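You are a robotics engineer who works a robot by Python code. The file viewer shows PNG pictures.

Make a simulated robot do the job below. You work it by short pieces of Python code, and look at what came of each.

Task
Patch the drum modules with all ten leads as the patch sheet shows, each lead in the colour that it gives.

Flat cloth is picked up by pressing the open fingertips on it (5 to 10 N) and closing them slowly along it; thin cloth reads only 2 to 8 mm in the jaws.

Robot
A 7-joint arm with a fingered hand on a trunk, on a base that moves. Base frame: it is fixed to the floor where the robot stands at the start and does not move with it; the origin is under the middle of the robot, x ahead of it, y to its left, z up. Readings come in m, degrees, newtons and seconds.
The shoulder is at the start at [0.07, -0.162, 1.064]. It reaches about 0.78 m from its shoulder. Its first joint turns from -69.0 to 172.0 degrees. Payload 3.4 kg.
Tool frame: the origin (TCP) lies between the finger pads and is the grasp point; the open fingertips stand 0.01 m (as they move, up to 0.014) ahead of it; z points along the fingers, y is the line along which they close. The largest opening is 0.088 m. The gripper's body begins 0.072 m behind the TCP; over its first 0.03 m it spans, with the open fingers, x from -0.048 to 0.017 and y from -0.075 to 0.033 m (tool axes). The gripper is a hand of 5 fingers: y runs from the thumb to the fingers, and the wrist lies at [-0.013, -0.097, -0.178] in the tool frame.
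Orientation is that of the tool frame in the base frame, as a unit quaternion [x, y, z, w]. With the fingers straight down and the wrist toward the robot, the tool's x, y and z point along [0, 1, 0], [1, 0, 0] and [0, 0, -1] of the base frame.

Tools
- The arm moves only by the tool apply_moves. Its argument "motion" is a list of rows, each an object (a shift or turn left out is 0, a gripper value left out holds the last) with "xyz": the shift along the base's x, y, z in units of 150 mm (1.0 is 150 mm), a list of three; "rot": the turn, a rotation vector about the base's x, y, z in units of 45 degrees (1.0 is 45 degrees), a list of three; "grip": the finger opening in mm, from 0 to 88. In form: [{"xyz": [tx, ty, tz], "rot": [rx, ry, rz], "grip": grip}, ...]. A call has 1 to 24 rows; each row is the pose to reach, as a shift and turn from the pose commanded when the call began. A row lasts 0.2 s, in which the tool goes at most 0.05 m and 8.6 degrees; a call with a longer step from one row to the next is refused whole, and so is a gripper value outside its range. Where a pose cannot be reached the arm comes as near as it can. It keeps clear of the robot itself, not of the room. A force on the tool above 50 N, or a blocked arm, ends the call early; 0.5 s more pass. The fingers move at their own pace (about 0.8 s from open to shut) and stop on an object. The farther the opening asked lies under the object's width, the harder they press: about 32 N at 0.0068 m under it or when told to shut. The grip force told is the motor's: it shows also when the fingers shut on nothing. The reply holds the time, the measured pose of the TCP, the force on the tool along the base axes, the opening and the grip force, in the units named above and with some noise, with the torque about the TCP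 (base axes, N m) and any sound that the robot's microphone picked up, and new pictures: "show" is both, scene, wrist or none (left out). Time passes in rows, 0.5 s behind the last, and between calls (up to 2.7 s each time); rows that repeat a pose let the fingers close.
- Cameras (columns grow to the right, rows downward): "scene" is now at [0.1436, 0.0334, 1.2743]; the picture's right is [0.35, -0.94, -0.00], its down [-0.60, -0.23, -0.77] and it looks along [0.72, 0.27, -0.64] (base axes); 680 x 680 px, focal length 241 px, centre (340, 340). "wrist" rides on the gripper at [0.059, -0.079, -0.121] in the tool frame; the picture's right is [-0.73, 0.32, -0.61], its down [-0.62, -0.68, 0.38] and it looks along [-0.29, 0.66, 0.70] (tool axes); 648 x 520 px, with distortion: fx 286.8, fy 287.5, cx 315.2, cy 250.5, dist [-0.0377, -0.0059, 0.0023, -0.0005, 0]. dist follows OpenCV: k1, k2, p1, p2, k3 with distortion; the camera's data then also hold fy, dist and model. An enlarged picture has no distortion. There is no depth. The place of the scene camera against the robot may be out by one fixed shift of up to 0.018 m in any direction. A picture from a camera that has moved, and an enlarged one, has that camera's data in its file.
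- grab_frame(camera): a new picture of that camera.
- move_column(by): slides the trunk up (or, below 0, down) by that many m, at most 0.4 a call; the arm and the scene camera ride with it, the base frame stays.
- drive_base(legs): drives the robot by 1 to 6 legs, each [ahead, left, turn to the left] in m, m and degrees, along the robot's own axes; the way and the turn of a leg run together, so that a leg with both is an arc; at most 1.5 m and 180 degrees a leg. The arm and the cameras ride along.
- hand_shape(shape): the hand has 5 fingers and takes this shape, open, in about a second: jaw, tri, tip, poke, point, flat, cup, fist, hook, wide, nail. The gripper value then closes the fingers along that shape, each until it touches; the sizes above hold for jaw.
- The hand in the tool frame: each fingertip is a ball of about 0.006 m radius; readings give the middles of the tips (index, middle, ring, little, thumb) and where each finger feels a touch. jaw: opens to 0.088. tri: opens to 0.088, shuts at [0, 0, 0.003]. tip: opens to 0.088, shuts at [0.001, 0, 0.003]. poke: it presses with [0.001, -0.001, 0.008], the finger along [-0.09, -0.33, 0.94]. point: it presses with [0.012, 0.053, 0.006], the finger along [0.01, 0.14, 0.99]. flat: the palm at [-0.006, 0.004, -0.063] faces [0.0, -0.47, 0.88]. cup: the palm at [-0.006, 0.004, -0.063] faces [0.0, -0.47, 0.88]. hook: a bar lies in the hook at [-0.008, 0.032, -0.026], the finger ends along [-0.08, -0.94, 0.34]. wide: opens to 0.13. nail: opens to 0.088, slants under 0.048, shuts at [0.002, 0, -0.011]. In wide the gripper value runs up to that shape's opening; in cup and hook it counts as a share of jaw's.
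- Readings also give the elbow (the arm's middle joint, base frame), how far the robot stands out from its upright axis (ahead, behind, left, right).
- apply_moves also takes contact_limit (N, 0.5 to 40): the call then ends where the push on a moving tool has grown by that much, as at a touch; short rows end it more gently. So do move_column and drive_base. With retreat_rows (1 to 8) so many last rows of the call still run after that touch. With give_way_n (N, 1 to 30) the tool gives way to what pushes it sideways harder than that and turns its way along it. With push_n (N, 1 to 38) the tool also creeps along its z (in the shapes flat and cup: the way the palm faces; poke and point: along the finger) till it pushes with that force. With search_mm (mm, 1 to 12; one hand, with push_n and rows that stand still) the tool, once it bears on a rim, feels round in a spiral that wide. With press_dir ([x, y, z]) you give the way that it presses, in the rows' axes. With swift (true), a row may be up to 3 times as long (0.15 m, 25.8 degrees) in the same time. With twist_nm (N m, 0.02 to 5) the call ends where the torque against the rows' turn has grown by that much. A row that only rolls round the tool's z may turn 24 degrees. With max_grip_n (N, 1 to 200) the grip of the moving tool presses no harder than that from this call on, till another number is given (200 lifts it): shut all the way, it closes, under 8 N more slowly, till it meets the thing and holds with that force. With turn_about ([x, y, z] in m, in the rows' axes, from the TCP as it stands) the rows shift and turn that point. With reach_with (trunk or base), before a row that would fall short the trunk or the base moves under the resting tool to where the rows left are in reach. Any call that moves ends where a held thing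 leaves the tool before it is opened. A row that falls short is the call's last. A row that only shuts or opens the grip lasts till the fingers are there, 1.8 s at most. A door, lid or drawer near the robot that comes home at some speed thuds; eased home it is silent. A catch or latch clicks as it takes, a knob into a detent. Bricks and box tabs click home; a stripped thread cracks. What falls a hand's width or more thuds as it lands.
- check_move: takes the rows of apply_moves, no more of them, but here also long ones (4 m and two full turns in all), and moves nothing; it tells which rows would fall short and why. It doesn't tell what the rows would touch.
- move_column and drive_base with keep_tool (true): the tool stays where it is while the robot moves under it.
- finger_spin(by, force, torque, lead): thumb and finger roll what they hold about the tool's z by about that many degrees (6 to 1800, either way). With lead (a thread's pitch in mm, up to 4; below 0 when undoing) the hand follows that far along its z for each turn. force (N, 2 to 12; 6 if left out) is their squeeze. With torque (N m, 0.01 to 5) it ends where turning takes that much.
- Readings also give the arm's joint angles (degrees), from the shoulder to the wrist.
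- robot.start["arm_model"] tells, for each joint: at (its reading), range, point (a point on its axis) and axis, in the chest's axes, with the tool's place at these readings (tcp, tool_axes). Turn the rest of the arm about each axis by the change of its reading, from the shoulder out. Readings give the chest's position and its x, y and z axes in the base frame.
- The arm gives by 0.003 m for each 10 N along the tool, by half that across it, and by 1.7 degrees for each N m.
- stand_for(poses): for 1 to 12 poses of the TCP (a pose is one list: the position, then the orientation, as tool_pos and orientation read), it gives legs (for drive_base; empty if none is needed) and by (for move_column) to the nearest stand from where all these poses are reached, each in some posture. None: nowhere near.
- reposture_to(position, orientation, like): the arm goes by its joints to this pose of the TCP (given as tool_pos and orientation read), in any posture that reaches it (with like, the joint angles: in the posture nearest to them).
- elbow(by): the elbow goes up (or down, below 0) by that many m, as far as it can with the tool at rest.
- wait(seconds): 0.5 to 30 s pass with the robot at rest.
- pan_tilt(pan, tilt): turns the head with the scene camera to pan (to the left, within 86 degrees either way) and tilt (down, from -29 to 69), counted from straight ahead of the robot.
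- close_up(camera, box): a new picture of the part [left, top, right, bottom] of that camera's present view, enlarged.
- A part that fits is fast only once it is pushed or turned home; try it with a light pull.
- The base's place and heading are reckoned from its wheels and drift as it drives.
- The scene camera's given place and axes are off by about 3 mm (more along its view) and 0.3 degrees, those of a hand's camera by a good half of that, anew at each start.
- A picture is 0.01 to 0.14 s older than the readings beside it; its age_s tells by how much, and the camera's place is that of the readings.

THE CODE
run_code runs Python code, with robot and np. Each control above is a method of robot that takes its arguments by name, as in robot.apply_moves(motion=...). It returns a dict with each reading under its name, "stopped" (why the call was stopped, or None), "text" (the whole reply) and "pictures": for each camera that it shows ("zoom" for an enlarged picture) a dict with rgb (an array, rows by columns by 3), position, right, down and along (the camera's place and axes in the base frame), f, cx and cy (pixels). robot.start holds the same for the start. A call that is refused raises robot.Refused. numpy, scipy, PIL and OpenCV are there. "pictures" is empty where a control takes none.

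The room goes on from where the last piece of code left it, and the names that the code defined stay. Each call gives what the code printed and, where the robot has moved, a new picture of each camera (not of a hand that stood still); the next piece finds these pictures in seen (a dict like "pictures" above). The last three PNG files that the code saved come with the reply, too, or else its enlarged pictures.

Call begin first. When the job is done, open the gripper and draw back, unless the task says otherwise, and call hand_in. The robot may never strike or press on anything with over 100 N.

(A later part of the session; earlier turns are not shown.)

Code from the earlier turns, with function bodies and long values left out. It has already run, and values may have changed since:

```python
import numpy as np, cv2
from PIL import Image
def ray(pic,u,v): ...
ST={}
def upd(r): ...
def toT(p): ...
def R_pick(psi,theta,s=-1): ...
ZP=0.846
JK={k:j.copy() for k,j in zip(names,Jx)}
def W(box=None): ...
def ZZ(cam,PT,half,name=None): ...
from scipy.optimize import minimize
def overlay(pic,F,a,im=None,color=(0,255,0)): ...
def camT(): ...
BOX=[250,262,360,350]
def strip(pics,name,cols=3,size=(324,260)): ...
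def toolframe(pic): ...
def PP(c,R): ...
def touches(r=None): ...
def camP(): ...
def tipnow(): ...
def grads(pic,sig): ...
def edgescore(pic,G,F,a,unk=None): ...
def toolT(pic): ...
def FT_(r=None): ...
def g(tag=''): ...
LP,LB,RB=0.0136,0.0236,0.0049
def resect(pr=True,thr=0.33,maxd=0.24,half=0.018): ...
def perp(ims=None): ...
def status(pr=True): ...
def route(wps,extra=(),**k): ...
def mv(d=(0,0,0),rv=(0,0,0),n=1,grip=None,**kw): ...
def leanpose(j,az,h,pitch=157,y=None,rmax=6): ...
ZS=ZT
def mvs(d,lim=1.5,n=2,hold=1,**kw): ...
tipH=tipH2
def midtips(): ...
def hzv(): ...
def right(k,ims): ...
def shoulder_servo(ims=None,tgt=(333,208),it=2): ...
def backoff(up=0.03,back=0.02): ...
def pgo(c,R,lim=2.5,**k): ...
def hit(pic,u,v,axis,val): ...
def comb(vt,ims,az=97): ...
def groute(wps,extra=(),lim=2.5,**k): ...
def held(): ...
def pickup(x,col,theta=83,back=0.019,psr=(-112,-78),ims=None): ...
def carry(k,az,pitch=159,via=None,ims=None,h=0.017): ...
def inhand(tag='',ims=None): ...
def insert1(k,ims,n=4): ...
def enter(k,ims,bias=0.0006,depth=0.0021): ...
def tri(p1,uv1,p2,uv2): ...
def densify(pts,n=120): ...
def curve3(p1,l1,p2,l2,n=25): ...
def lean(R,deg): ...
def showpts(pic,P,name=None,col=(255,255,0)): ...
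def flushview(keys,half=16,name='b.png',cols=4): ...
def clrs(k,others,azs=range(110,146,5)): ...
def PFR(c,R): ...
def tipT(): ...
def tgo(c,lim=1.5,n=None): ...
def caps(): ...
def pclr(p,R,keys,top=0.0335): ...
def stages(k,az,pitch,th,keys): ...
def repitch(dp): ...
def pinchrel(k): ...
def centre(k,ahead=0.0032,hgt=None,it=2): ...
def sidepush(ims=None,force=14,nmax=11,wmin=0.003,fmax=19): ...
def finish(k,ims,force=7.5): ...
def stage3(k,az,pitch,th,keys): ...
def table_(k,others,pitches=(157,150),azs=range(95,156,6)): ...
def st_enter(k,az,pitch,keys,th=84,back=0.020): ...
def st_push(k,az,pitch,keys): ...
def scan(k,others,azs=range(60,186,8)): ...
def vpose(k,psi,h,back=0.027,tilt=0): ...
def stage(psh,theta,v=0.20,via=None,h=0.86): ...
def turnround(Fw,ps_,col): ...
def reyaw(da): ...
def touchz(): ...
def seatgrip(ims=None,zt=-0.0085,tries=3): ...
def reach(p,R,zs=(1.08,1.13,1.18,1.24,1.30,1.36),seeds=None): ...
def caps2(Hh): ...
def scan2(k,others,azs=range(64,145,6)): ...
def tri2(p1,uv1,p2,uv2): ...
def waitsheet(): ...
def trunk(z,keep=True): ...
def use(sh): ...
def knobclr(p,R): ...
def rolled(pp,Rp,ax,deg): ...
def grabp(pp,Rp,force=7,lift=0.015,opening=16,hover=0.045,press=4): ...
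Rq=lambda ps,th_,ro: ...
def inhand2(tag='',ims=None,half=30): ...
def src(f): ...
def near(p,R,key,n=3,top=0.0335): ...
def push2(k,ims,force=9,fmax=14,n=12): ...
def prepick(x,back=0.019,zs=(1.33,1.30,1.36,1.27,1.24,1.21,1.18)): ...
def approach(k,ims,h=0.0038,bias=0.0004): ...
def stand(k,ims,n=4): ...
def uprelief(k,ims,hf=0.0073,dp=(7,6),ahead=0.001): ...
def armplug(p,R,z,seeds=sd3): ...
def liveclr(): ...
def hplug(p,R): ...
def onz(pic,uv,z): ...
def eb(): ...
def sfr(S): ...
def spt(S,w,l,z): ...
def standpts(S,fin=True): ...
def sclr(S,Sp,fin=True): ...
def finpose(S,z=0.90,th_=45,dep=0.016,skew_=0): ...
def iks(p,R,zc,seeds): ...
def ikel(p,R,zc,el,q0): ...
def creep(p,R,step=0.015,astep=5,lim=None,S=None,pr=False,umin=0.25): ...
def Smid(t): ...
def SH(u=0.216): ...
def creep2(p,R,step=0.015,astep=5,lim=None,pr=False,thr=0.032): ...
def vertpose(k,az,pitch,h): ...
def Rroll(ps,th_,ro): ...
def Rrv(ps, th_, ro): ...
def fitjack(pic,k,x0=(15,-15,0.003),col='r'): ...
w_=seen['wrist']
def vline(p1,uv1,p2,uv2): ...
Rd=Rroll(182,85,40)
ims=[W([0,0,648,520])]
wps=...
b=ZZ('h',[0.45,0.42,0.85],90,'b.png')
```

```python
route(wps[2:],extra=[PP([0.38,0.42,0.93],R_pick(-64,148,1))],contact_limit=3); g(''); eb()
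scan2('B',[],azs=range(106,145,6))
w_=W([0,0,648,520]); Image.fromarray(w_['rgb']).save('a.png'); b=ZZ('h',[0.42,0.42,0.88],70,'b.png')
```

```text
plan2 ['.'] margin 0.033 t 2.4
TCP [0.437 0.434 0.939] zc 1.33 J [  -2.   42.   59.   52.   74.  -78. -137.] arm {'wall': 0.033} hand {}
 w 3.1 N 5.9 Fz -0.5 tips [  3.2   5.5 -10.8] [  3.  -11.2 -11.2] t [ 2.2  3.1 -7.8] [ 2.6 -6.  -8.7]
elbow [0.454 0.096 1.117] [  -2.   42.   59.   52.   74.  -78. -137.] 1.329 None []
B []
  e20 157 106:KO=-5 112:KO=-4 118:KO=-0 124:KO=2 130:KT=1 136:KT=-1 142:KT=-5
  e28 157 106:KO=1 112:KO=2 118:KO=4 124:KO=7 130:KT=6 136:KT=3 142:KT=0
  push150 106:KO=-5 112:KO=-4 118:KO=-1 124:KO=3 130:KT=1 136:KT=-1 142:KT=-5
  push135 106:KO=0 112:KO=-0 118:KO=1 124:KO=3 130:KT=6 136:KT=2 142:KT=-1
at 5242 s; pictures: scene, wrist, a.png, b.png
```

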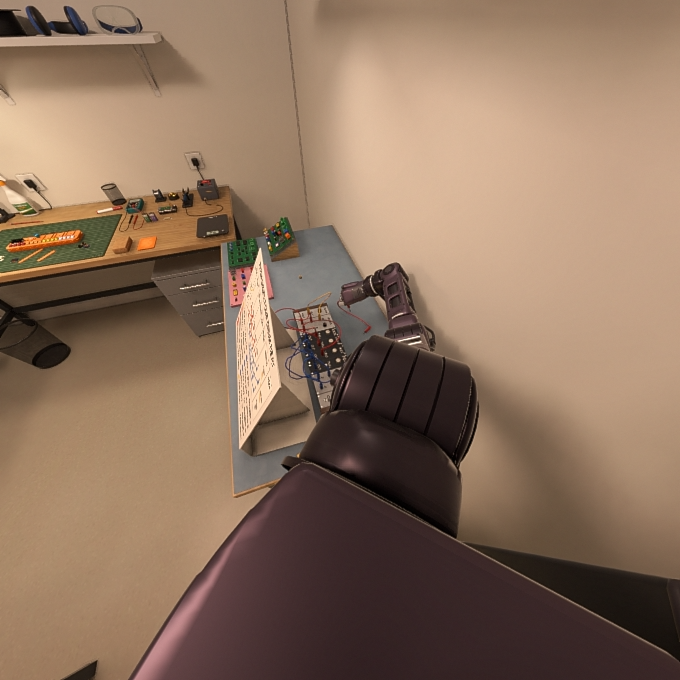

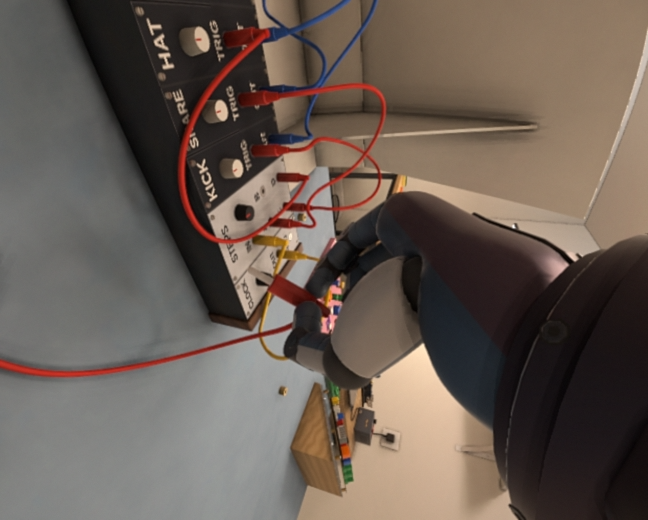

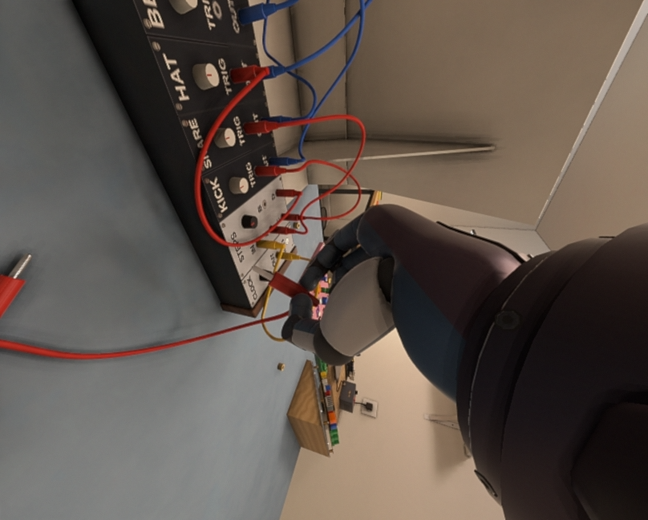

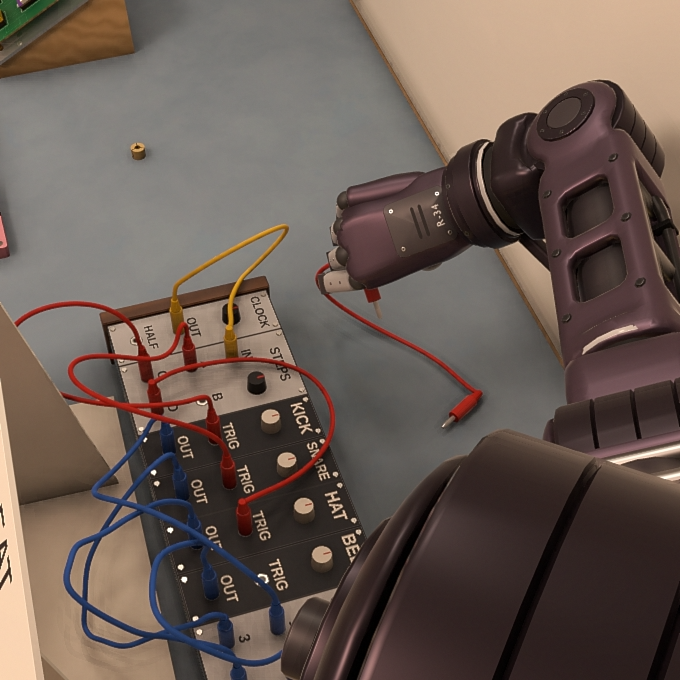

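```python
k='B'; az=125
p1=PP([0.39,0.42,0.94],R_pick(-66,146,1)); p2=leanpose(JK[k],az,0.055,152); p3=leanpose(JK[k],az,0.012,152); p4=leanpose(JK[k],az,-0.004,152)
route([p1],extra=[p2,p3,p4],contact_limit=2.5); g('')
route([p2],extra=[p3,p4],contact_limit=2.5); g(''); eb()
b=ZZ('h',[0.36,0.42,0.88],60,'b.png')
```

```text
plan2 [('z', 1.26), '.'] margin 0.038 t 3.3
TCP [0.386 0.43  0.935] zc 1.26 J [ -10.   43.   54.   64.   94.  -78. -147.] arm {} hand {}
 w 3.7 N 6.0 Fz 0.0 tips [  3.2   5.5 -10.8] [  3.1 -10.9 -11.8] t [ 1.9  2.8 -7.5] [ 2.4 -5.6 -7. ]
plan2 ['.'] margin 0.069 t 1.7
TCP [0.302 0.44  0.934] zc 1.26 J [  -3.   48.   32.   57.  112.  -73. -159.] arm {} hand {}
 w 4.1 N 2.9 Fz -0.6 tips [  3.2   5.5 -10.8] [  2.4 -11.1 -11.7] t [ 2.3  2.2 -7. ] [ 2.2 -7.6 -7.3]
elbow [0.46  0.113 1.065] [  -3.   48.   32.   57.  112.  -73. -159.] 1.262 None []
at 5254 s; pictures: scene, wrist, b.png
```

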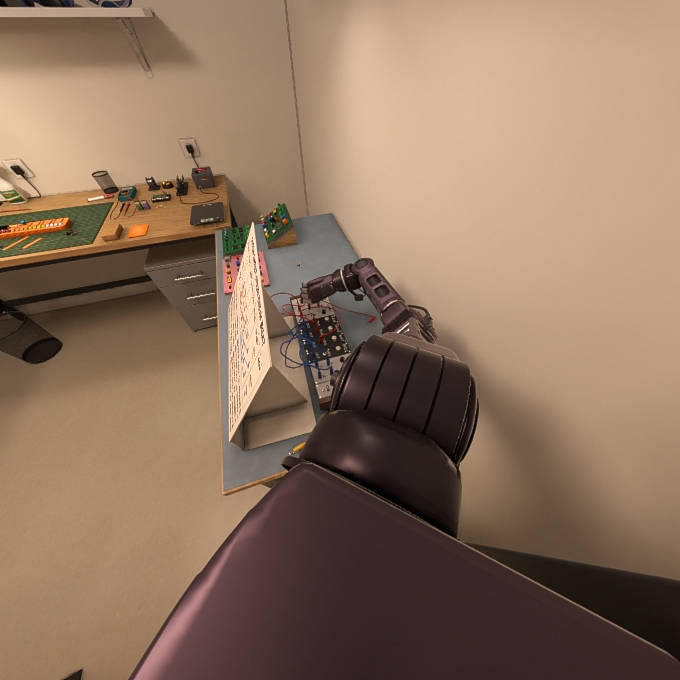

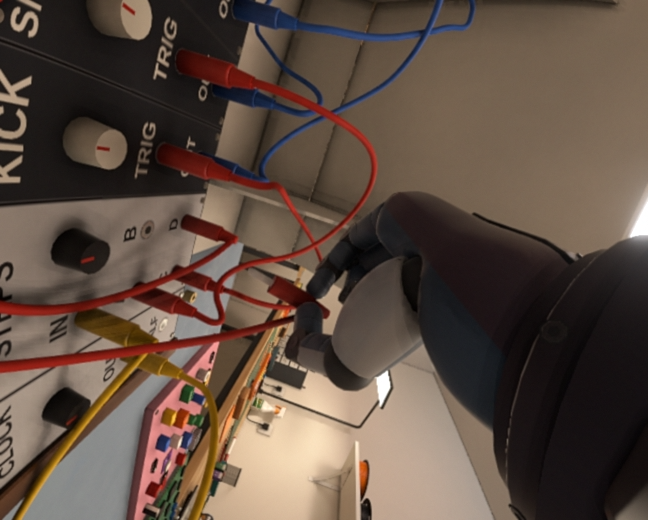

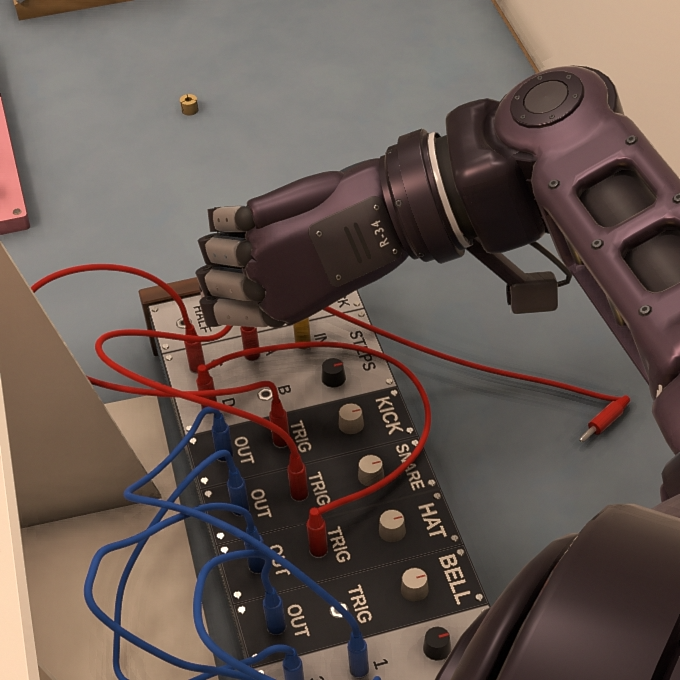

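```python
ims=[]; ST.pop('reg',None)
inhand2('B',ims)
p=leanpose(JK[k],az,0.030,152); route([p],extra=[p3,p4],contact_limit=2,step=0.008); g(''); ims.append(W([150,150,420,366]))
p=leanpose(JK[k],az,0.014,152); route([p],extra=[p4],contact_limit=2,step=0.006); g(''); ims.append(W([150,150,420,366]))
print(FT_().round(1),touches()); strip(ims,'a.png')
```

```text
B hand [-81.5  -3.7  22.8  -4.4  -2.5] q 209 grip 0.0041 2.9
   refined [-81.7  -3.9  22.8  -4.2  -2.6] 402
plan2 [('z', 1.12), '.'] margin 0.05 t 0.5
TCP [0.303 0.438 0.91 ] zc 1.12 J [  -6.   52.   46.   74.  106.  -79. -136.] arm {} hand {}
 w 4.3 N 3.3 Fz -0.1 tips [  3.2   5.5 -10.8] [  2.4 -11.1 -11.7] t [ 1.9  2.3 -7.3] [ 2.5 -6.6 -8.2]
plan2 ['.'] margin 0.046 t 0.2
TCP [0.301 0.438 0.893] zc 1.12 J [  -6.   51.   44.   73.  107.  -78. -139.] arm {} hand {}
 w 4.3 N 3.4 Fz -0.3 tips [  3.2   5.5 -10.8] [  2.4 -11.1 -11.7] t [ 2.2  2.2 -6.4] [ 2.8 -6.9 -7.5]
[-0.1  0.2 -0.3] touch: [[0.0022, 0.0022, -0.0064], -, -, -, [0.0028, -0.0069, -0.0075]]
at 5264 s; pictures: scene, wrist, a.png
```

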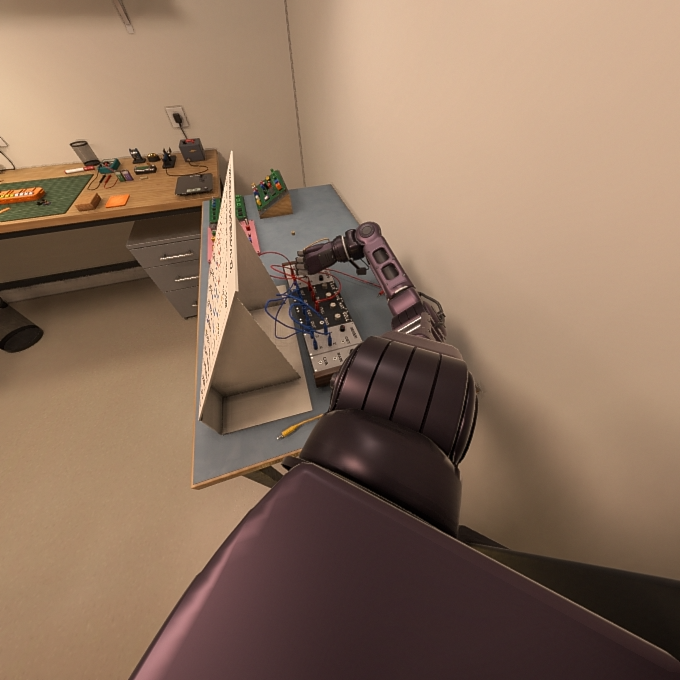

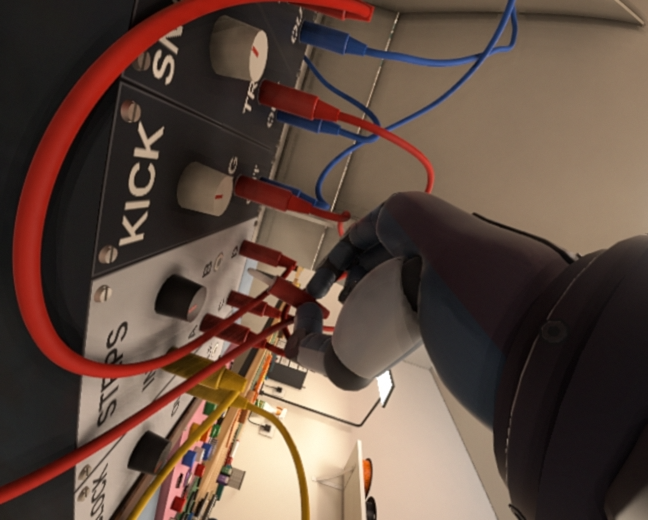

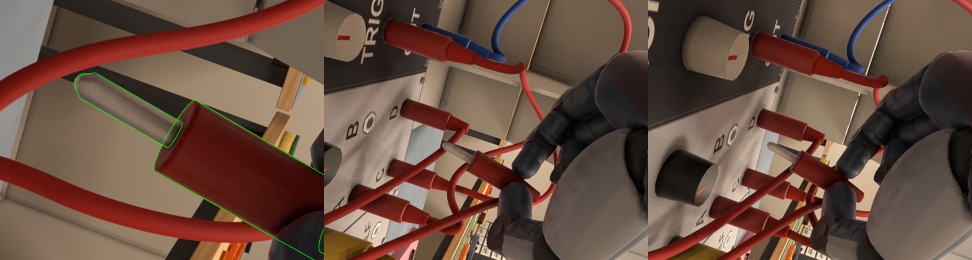

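```python
a=W([205,225,345,337]); Image.fromarray(a['rgb']).save('a.png'); b=ZZ('h',[0.32,0.43,0.87],30,'b.png'); print(tipnow())
```

```text
(array([0.3136, 0.4253, 0.8613]), array([ 0.1881, -0.2713, -0.9439]))
at 5265 s; pictures: a.png, b.png
```

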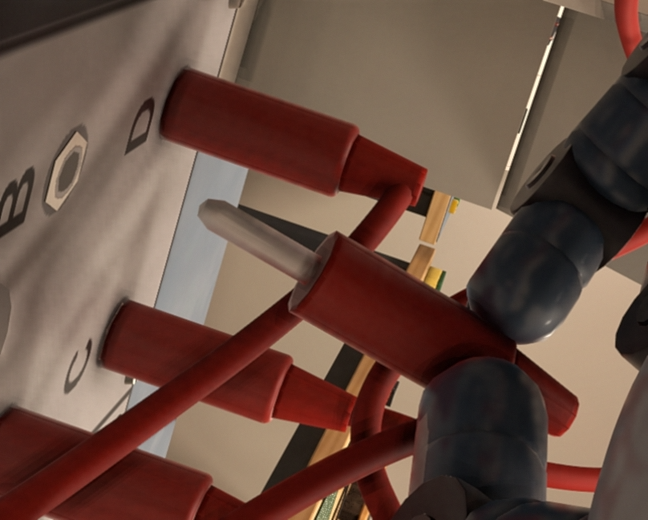

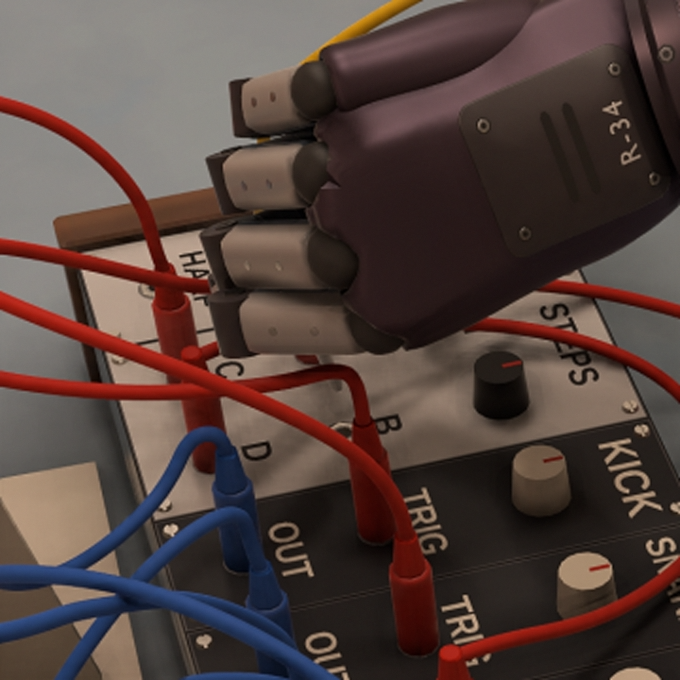

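```python
ims=[]; ST.pop('reg',None); inhand2('B',ims)
e,dv,side,ax=approach(k,ims,h=0.0045); print((e*1000).round(1)); g(''); print(touches())
ims.append(ZZ('w',[*JK[k],ZP+0.004],18)); strip(ims,'a.png'); Image.fromarray(ims[-1]['rgb']).save('b.png')
```

```text
B hand [-82.8  -4.1  22.6  -4.8  -2.5] q 206 grip 0.0043 3.4
   refined [-82.9  -4.1  22.6  -4.7  -2.5] 385
tip [-0.5 -1.1 14.4] depth 0.0 side 1.2 n 2 reg [ 1.1 -0.9 -1. ] axis [ 11.7 -16.3] camz 44
[-0.7 -1.6  1.7] None
 hand [-83.   -4.3  22.5  -5.   -2.3] q 198 grip 0.0043 3.3
   refined [-82.9  -4.2  22.6  -5.   -2.3] 364
tip [0.4 1.3 4.1] depth 0.1 side -1.4 n 2 reg [ 1.1 -0.9 -1. ] axis [ 11.9 -16.3] camz 35
[0.4 1.3 4.1]
 w 4.3 N 3.3 Fz 1.7 tips [  3.2   5.5 -10.8] [  2.4 -11.1 -11.7] t [ 3.2  2.4 -6.8] [ 3.5 -7.5 -8.2]
touch: [[0.0032, 0.0024, -0.0068], -, -, -, [0.0035, -0.0075, -0.0082]]
at 5268 s; pictures: scene, wrist, a.png, b.png
```

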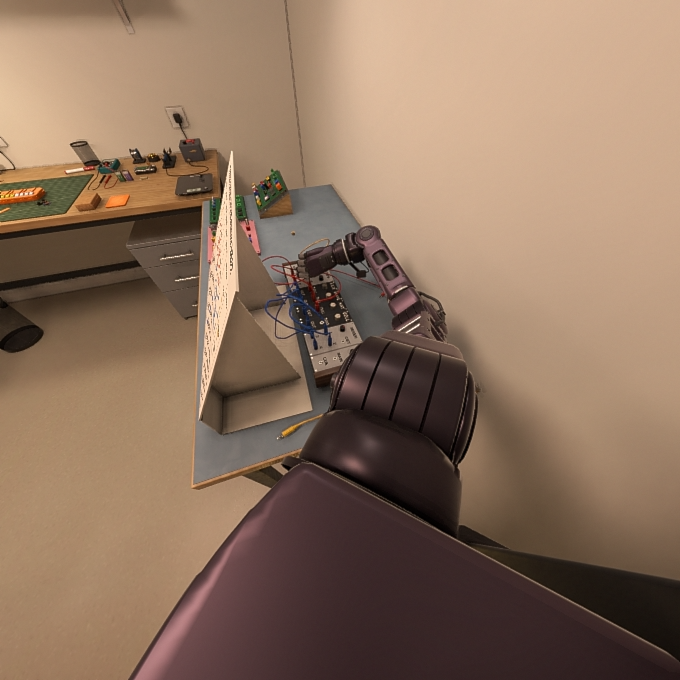

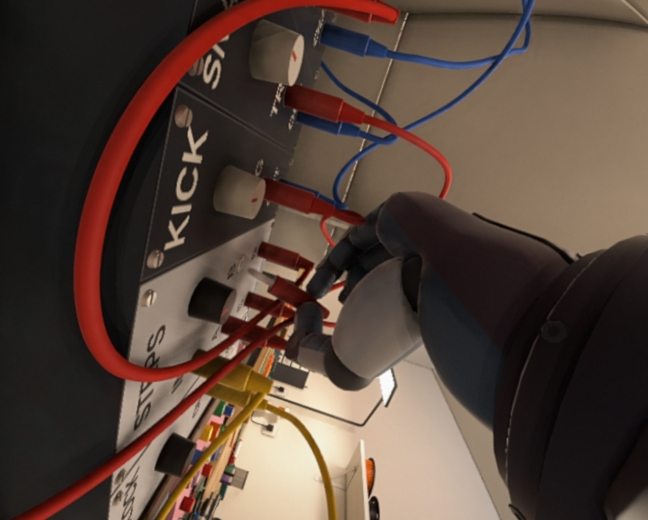

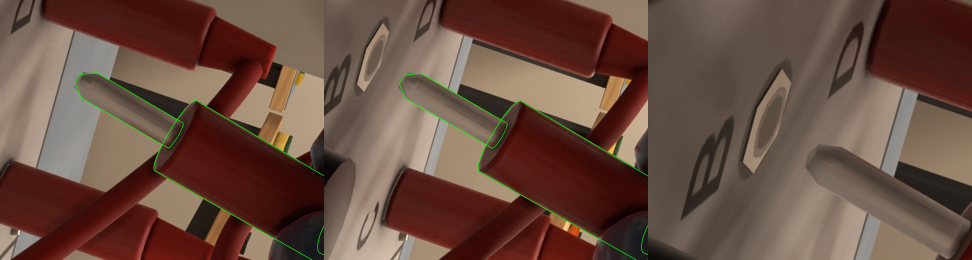

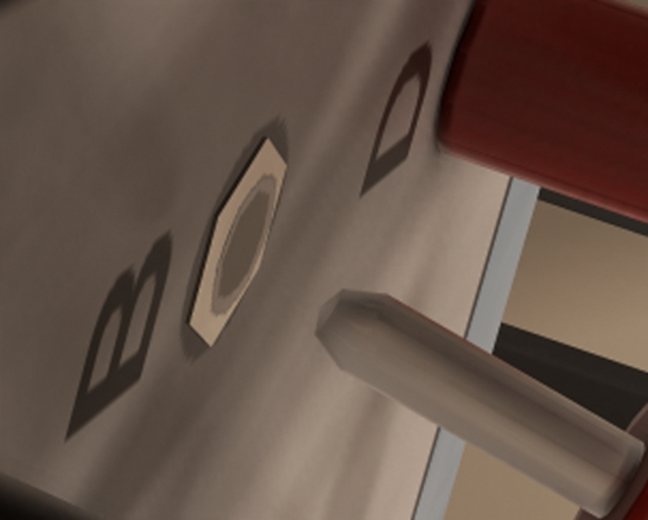

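```python
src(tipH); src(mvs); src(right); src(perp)
ims=[]
d=-e+dv*0.0005; d[2]=-0.001; mvs(d); print(FT_().round(1)); e,dv,side,ax=tipH(k)
z=ZZ('w',[*JK[k],ZP+0.004],18); Image.fromarray(z['rgb']).save('b.png')
```

```text
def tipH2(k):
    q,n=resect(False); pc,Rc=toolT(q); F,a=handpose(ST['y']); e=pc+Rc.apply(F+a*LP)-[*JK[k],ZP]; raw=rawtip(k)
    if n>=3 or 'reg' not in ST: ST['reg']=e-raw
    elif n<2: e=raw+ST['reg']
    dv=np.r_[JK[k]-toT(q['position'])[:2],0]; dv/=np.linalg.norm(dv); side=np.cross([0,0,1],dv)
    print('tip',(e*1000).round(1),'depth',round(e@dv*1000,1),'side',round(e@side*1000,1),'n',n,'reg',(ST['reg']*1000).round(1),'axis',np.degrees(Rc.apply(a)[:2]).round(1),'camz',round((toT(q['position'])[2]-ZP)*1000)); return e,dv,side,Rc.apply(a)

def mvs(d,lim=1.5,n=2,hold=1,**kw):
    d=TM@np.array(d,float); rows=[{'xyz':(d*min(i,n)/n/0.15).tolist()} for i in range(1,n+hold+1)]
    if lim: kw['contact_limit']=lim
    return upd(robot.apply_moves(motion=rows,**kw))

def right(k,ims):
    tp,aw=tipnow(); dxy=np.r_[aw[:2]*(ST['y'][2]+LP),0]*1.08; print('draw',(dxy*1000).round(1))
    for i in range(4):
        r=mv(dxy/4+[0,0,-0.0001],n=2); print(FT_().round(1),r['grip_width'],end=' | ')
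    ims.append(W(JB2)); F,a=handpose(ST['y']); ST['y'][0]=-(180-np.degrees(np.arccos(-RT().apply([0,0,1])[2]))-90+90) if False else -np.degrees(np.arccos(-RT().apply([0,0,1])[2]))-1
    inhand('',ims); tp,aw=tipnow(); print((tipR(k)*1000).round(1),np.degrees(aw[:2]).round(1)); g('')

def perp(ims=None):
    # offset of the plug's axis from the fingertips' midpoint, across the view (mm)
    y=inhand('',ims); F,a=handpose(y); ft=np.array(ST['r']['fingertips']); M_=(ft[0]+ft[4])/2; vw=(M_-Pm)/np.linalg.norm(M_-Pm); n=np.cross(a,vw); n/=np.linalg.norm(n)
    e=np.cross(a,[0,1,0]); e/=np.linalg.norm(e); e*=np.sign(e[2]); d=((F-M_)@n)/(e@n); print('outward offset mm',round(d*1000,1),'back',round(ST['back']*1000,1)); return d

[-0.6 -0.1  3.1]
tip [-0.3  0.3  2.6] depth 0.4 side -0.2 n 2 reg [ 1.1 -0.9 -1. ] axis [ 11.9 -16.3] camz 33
at 5269 s; pictures: scene, wrist, b.png
```

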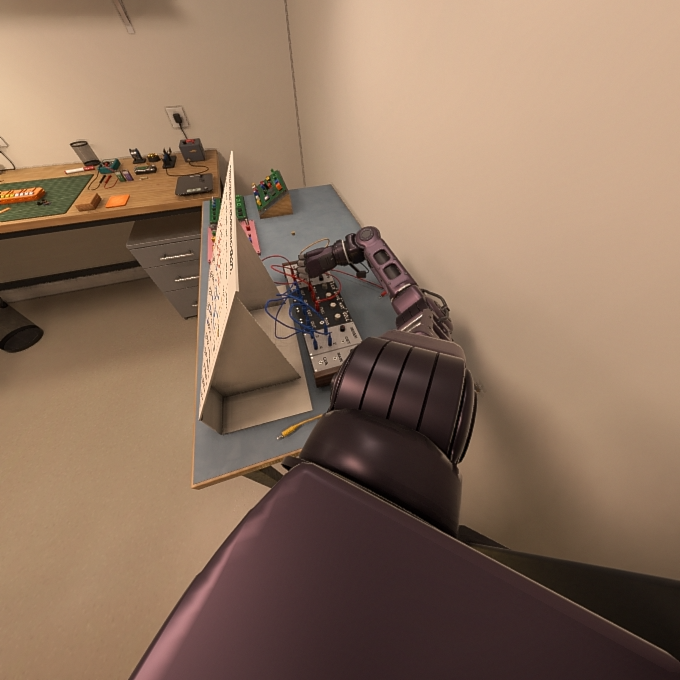

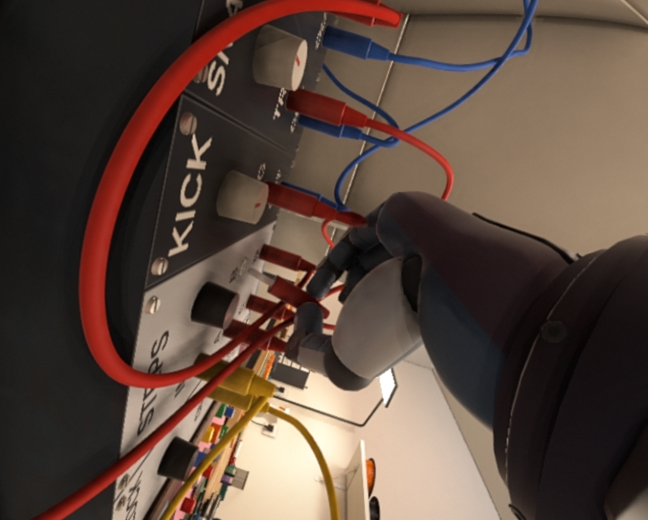

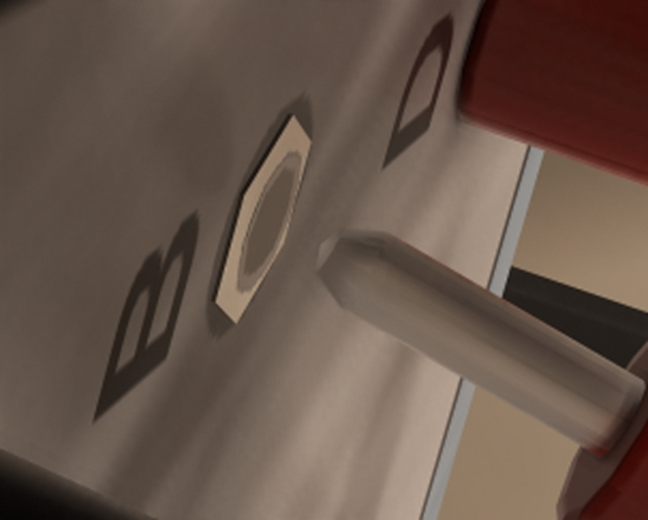

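```python
r=upd(robot.wait(seconds=1)); print(FT_().round(1),r.get('torque'),touches()); print({a_:round(b_*1000,1) for a_,b_ in pclr(*camT(),['KT','KO','D','A','C','IN','ST']).items()}); print({a_:round(b_*1000,1) for a_,b_ in pclr(*camT(),['KT','KO','D','A','C','IN','ST'],top=0.045).items()})
a=W([240,170,420,314]); Image.fromarray(a['rgb']).save('a.png'); b=ZZ('h',[0.31,0.41,0.88],25,'b.png'); c=W([200,280,380,424]); Image.fromarray(c['rgb']).save('c.png')
```

```text
[-1.2 -0.3  1.2] None touch: [[0.0018, 0.0022, -0.0054], -, -, -, [0.0005, -0.0073, -0.0062]]
{'KT': np.float64(15.3), 'KO': np.float64(9.3), 'D': np.float64(8.2), 'A': np.float64(13.3), 'C': np.float64(28.8), 'IN': np.float64(13.9), 'ST': np.float64(30.3)}
{'KT': np.float64(5.9), 'KO': np.float64(0.7), 'D': np.float64(5.5), 'A': np.float64(12.5), 'C': np.float64(28.3), 'IN': np.float64(12.9), 'ST': np.float64(24.2)}
at 5271 s; pictures: scene, wrist, a.png, b.png, c.png
```

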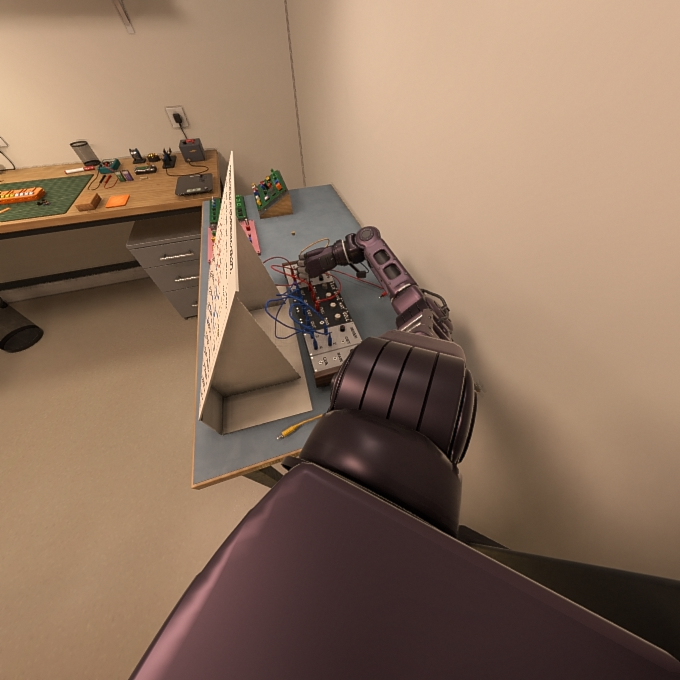

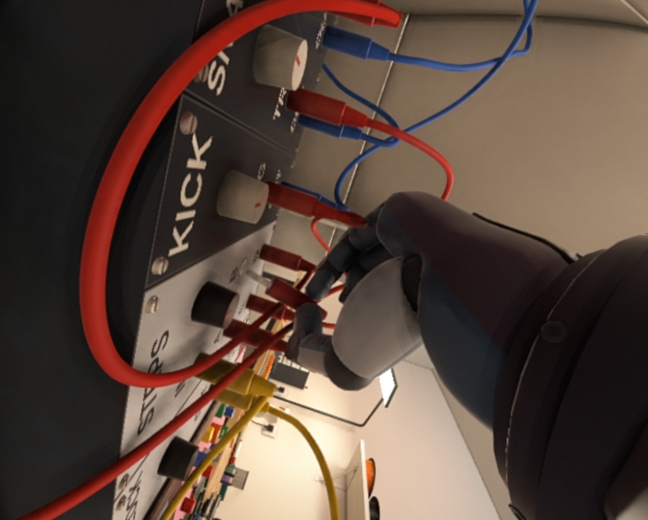

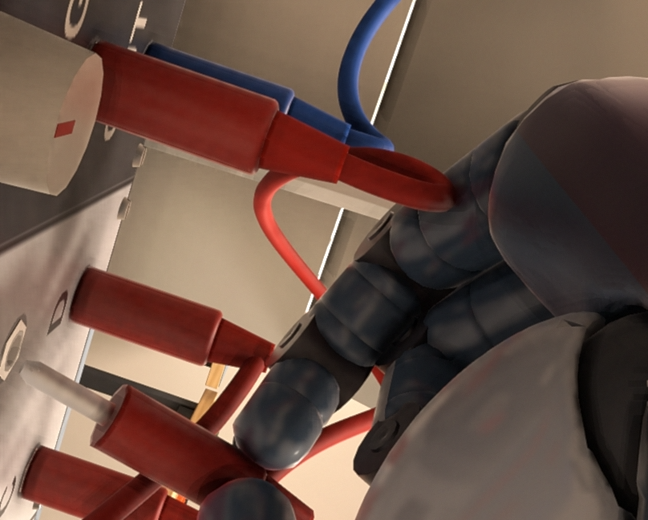

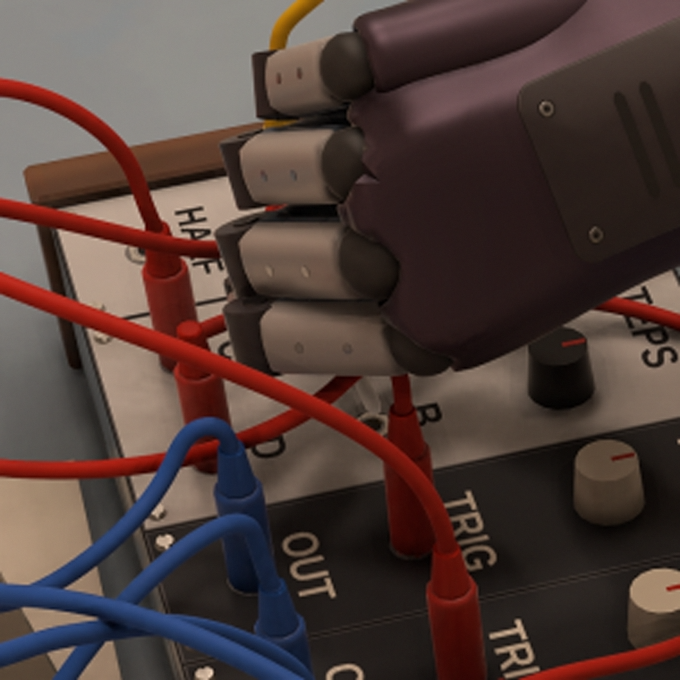

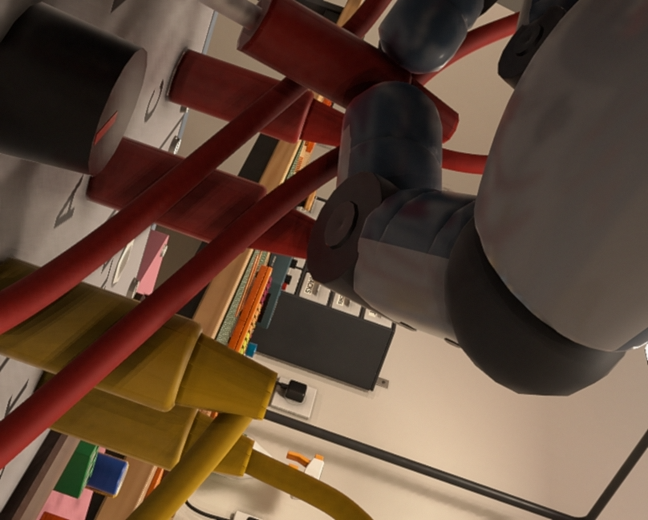

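```python
ims=[]; inhand2('B',ims); e,dv,side,ax=tipH(k); g('')
d=-e+dv*0.0004; d[2]=0
if np.linalg.norm(d)>0.0005: mvs(d,lim=0); e,dv,side,ax=tipH(k)
ims.append(ZZ('w',[*JK[k],ZP+0.004],18))
if np.hypot(*e[:2])<0.0012:
    for i in range(2):
        r=mv([0,0,-0.0013],n=2); print(FT_().round(1),r['grip_width'],end=' | '); ims.append(ZZ('w',[*JK[k],ZP+0.004],18))
g(''); strip(ims,'a.png')
```

```text
B hand [-83.   -4.9  22.9  -6.6  -2.5] q 186 grip 0.0025 3.1
   refined [-83.7  -5.3  23.   -6.   -2.9] 347
tip [0.6 1.5 1.8] depth 0.0 side -1.6 n 2 reg [ 1.1 -0.9 -1. ] axis [ 13.2 -16.2] camz 33
 w 2.5 N 3.1 Fz 1.2 tips [  2.2   4.9 -10.2] [  2.  -11.7 -11.1] t [ 1.8  2.2 -5.4] [ 0.5 -7.3 -6.2]
tip [-0.3  0.1  2.6] depth 0.3 side 0.0 n 2 reg [ 1.1 -0.9 -1. ] axis [ 13.  -16.2] camz 33
[ 0.9 -0.5  1.2] 0.0025 | [-1.1  0.5  1.1] 0.0025 |  w 2.5 N 3.6 Fz 1.1 tips [  2.2   4.9 -10.2] [  2.  -11.7 -11.1] t [ 2.2  1.7 -6.1] [ 0.7 -7.2 -5.7]
at 5273 s; pictures: scene, wrist, a.png
```

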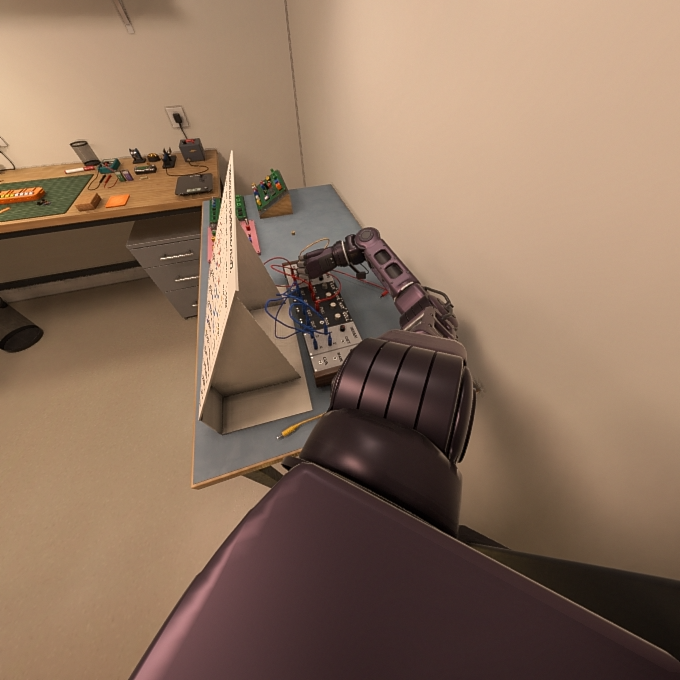

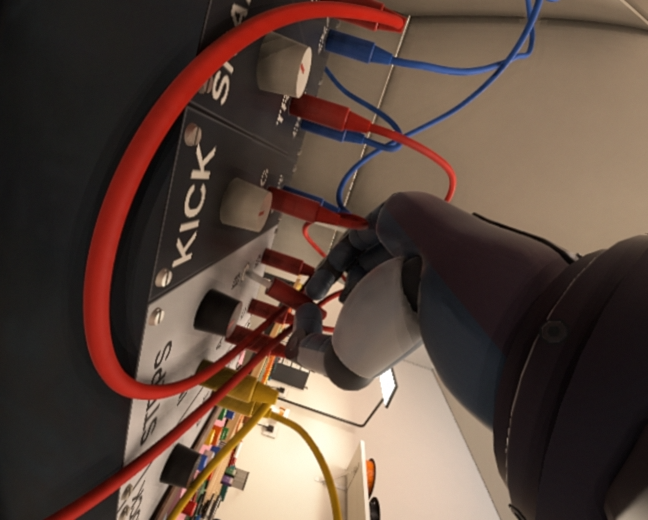

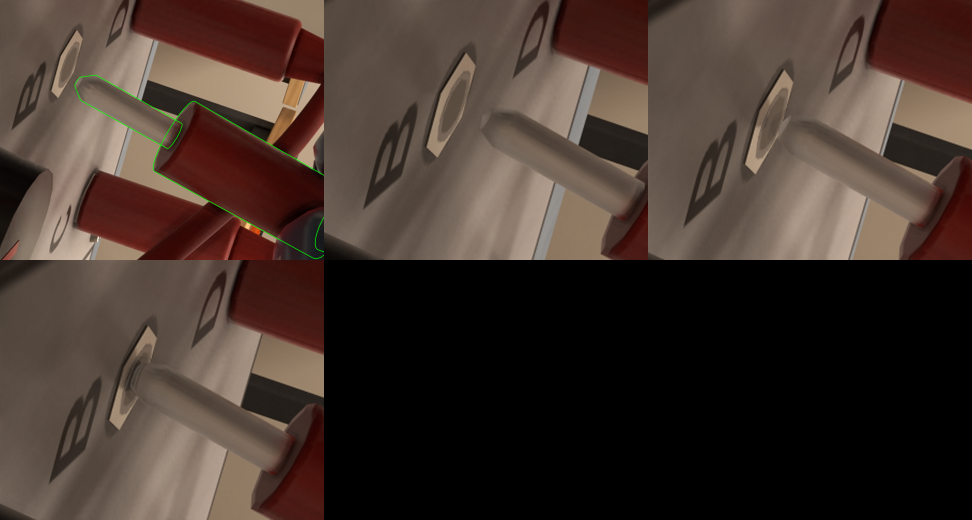

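```python
ims=[]
for i in range(2):
    r=mv([0,0,-0.0012],n=2); print(FT_().round(1),r['grip_width'],end=' | '); ims.append(ZZ('w',[*JK[k],ZP+0.004],18))
g(''); e,dv,side,ax=tipH(k); ims.append(W(BOX)); strip(ims,'a.png')
```

```text
[-2.   1.2  1.8] 0.0012 | [-1.9  0.3  3.7] 0.0012 |  w 1.2 N 5.8 Fz 3.7 tips [  3.    6.3 -10.6] [  2.  -11.7 -11.1] t [ 2.1  2.3 -5.1] [ 1.  -6.8 -5.6]
tip [-0.8 -0.5 -2.1] depth 0.6 side 0.8 n 2 reg [ 1.1 -0.9 -1. ] axis [ 13.  -16.3] camz 29
at 5276 s; pictures: scene, wrist, a.png
```

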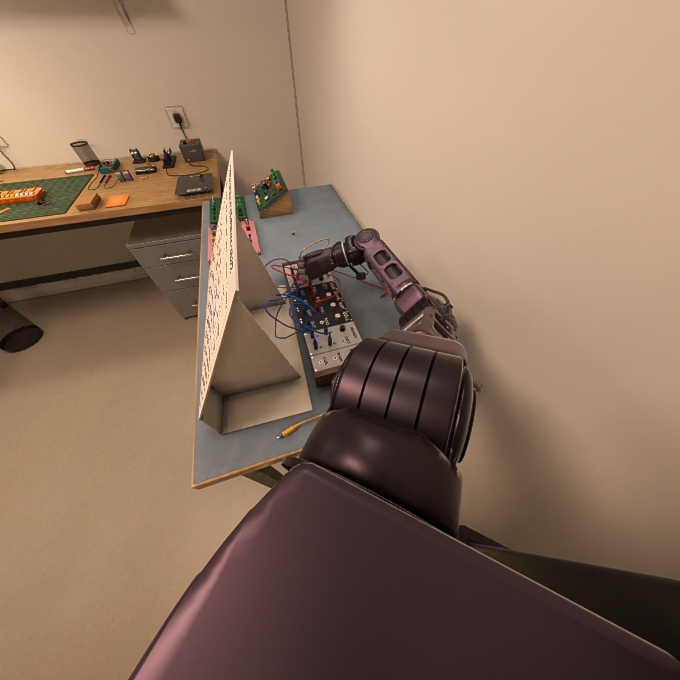

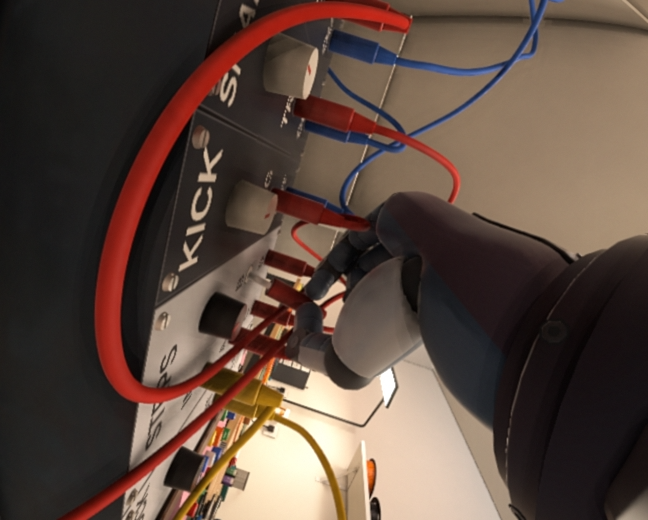

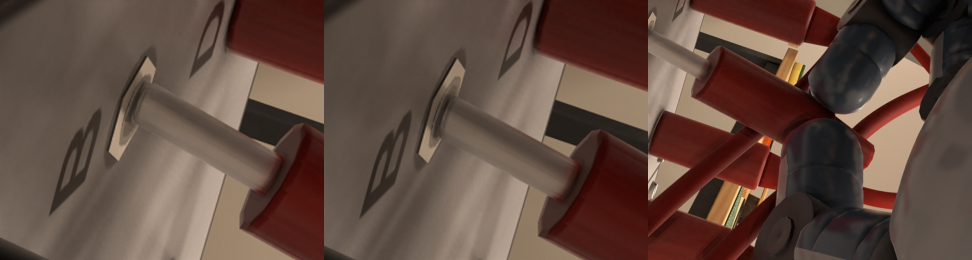

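```python
ims=[]; hz=hzv(); print(hz)
r=mv(grip=0,n=2,max_grip_n=2.5); g('')
for i in range(3):
    r=mv(np.r_[-hz[:2]*0.0028,-0.0003],n=3); g(''); print('   ',FT_().round(1)); ims.append(W([225,240,345,336]))
    if r['stopped'] or r['grip_width']<0.0003: print(r['stopped']); break
strip(ims,'a.png')
```

```text
[-0.6047  0.7965  0.    ]
 w 0.1 N 3.1 Fz 1.4 tips [  3.7   2.6 -11.7] [  1.5  -7.3 -12.2] t None None
 w 0.1 N 2.0 Fz 1.8 tips [  3.5   2.8 -11.4] [  1.5  -7.3 -12.2] t None None
    [-0.4 -0.3  1.8]
None
at 5278 s; pictures: scene, wrist, a.png
```

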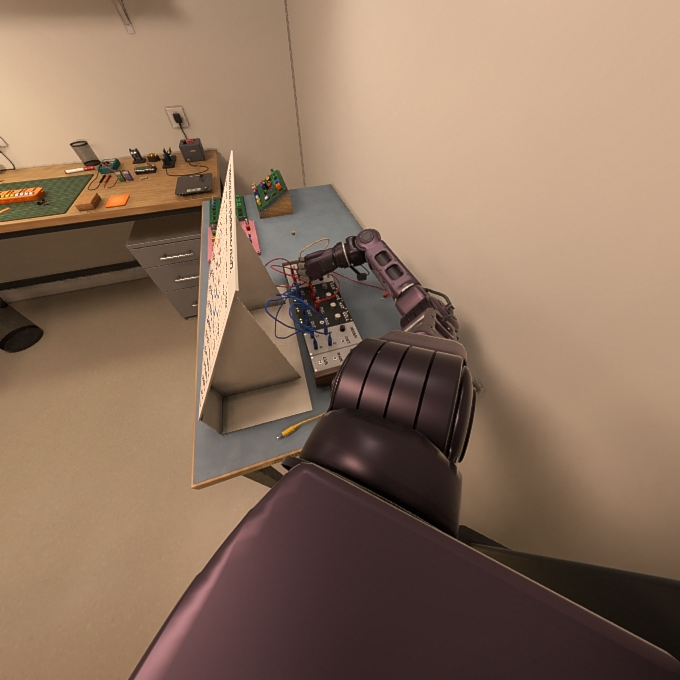

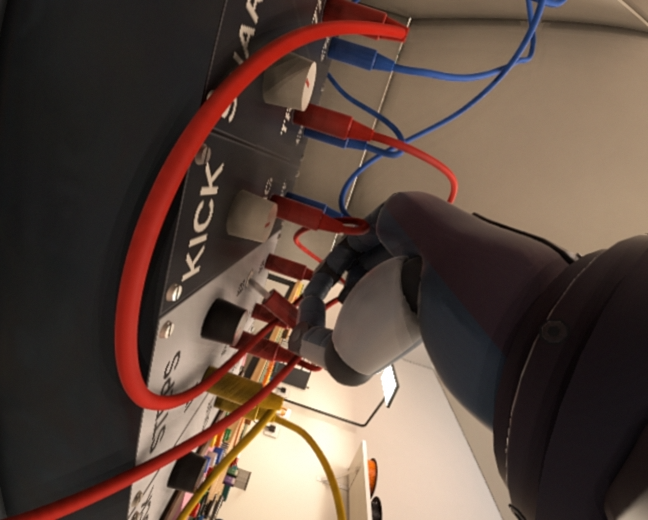

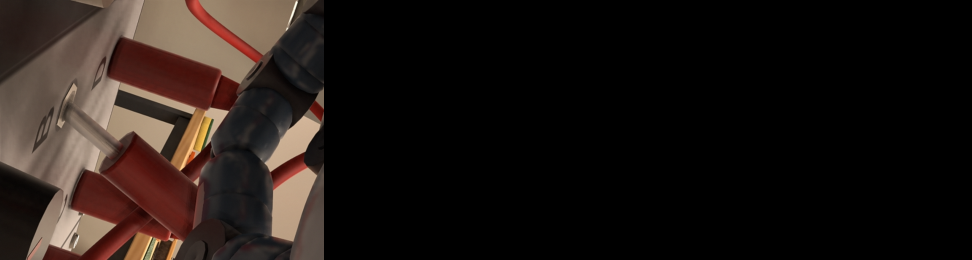

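```python
pic=W([235,255,345,343]); 
def fitjack2(pic,k,starts,unk=None):
    q,n=resect(False); pc,Rc=toolT(q); G=grads(pic,1.8); f1=toolframe(pic)
    def pose(x):
        a=np.array([np.tan(np.radians(x[0])),np.tan(np.radians(x[1])),-1]); a/=np.linalg.norm(a); tip=np.array([JK[k][0]+x[3],JK[k][1]+x[4],ZP])+a*x[2]; F=tip-a*LP
        return Rc.inv().apply(F-pc),Rc.inv().apply(a),F,a
    def sc(x):
        F,a,_,_=pose(x); return -edgescore(pic,G,f1[0]+f1[1].apply(F),f1[1].apply(a),unk)+((x[3]/0.001)**2+(x[4]/0.001)**2)*3
    S=np.array([4,4,0.001,0.0004,0.0004]); res=[]
    for st in starts:
        st=np.array(list(st)+[0.002,0,0],float); o=minimize(lambda d:sc(st+d*S),np.zeros(5),method='Nelder-Mead',options=dict(initial_simplex=np.vstack([np.zeros(5),np.eye(5)]),xatol=0.05,fatol=0.05,maxfev=400))
        res.append((o.fun,st+o.x*S)); print(round(-o.fun),(res[-1][1]*[1,1,1000,1000,1000]).round(1))
    best=min(res,key=lambda t:t[0]); F,a,Fw,aw=pose(best[1]); print('n',n); return Fw,aw,F,a,overlay(pic,f1[0]+f1[1].apply(F),f1[1].apply(a))
Fw,aw,F_,a_,im=fitjack2(pic,k,[(0,-28),(10,-30),(-8,-25),(18,-35)]); Image.fromarray(im).save('a.png')
b=ZZ('h',[0.32,0.44,0.88],30,'b.png'); c=W([200,270,380,414]); Image.fromarray(c['rgb']).save('c.png')
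```

```text
138 [  3.3 -23.    0.    0.4  -0.1]
141 [ 21.7 -33.4   1.3  -0.9  -0.4]
116 [ -8.8 -17.1   0.3  -0.4   0.4]
127 [ 21.1 -31.6   0.8  -0.1   0.1]
n 2
at 5280 s; pictures: a.png, b.png, c.png
```

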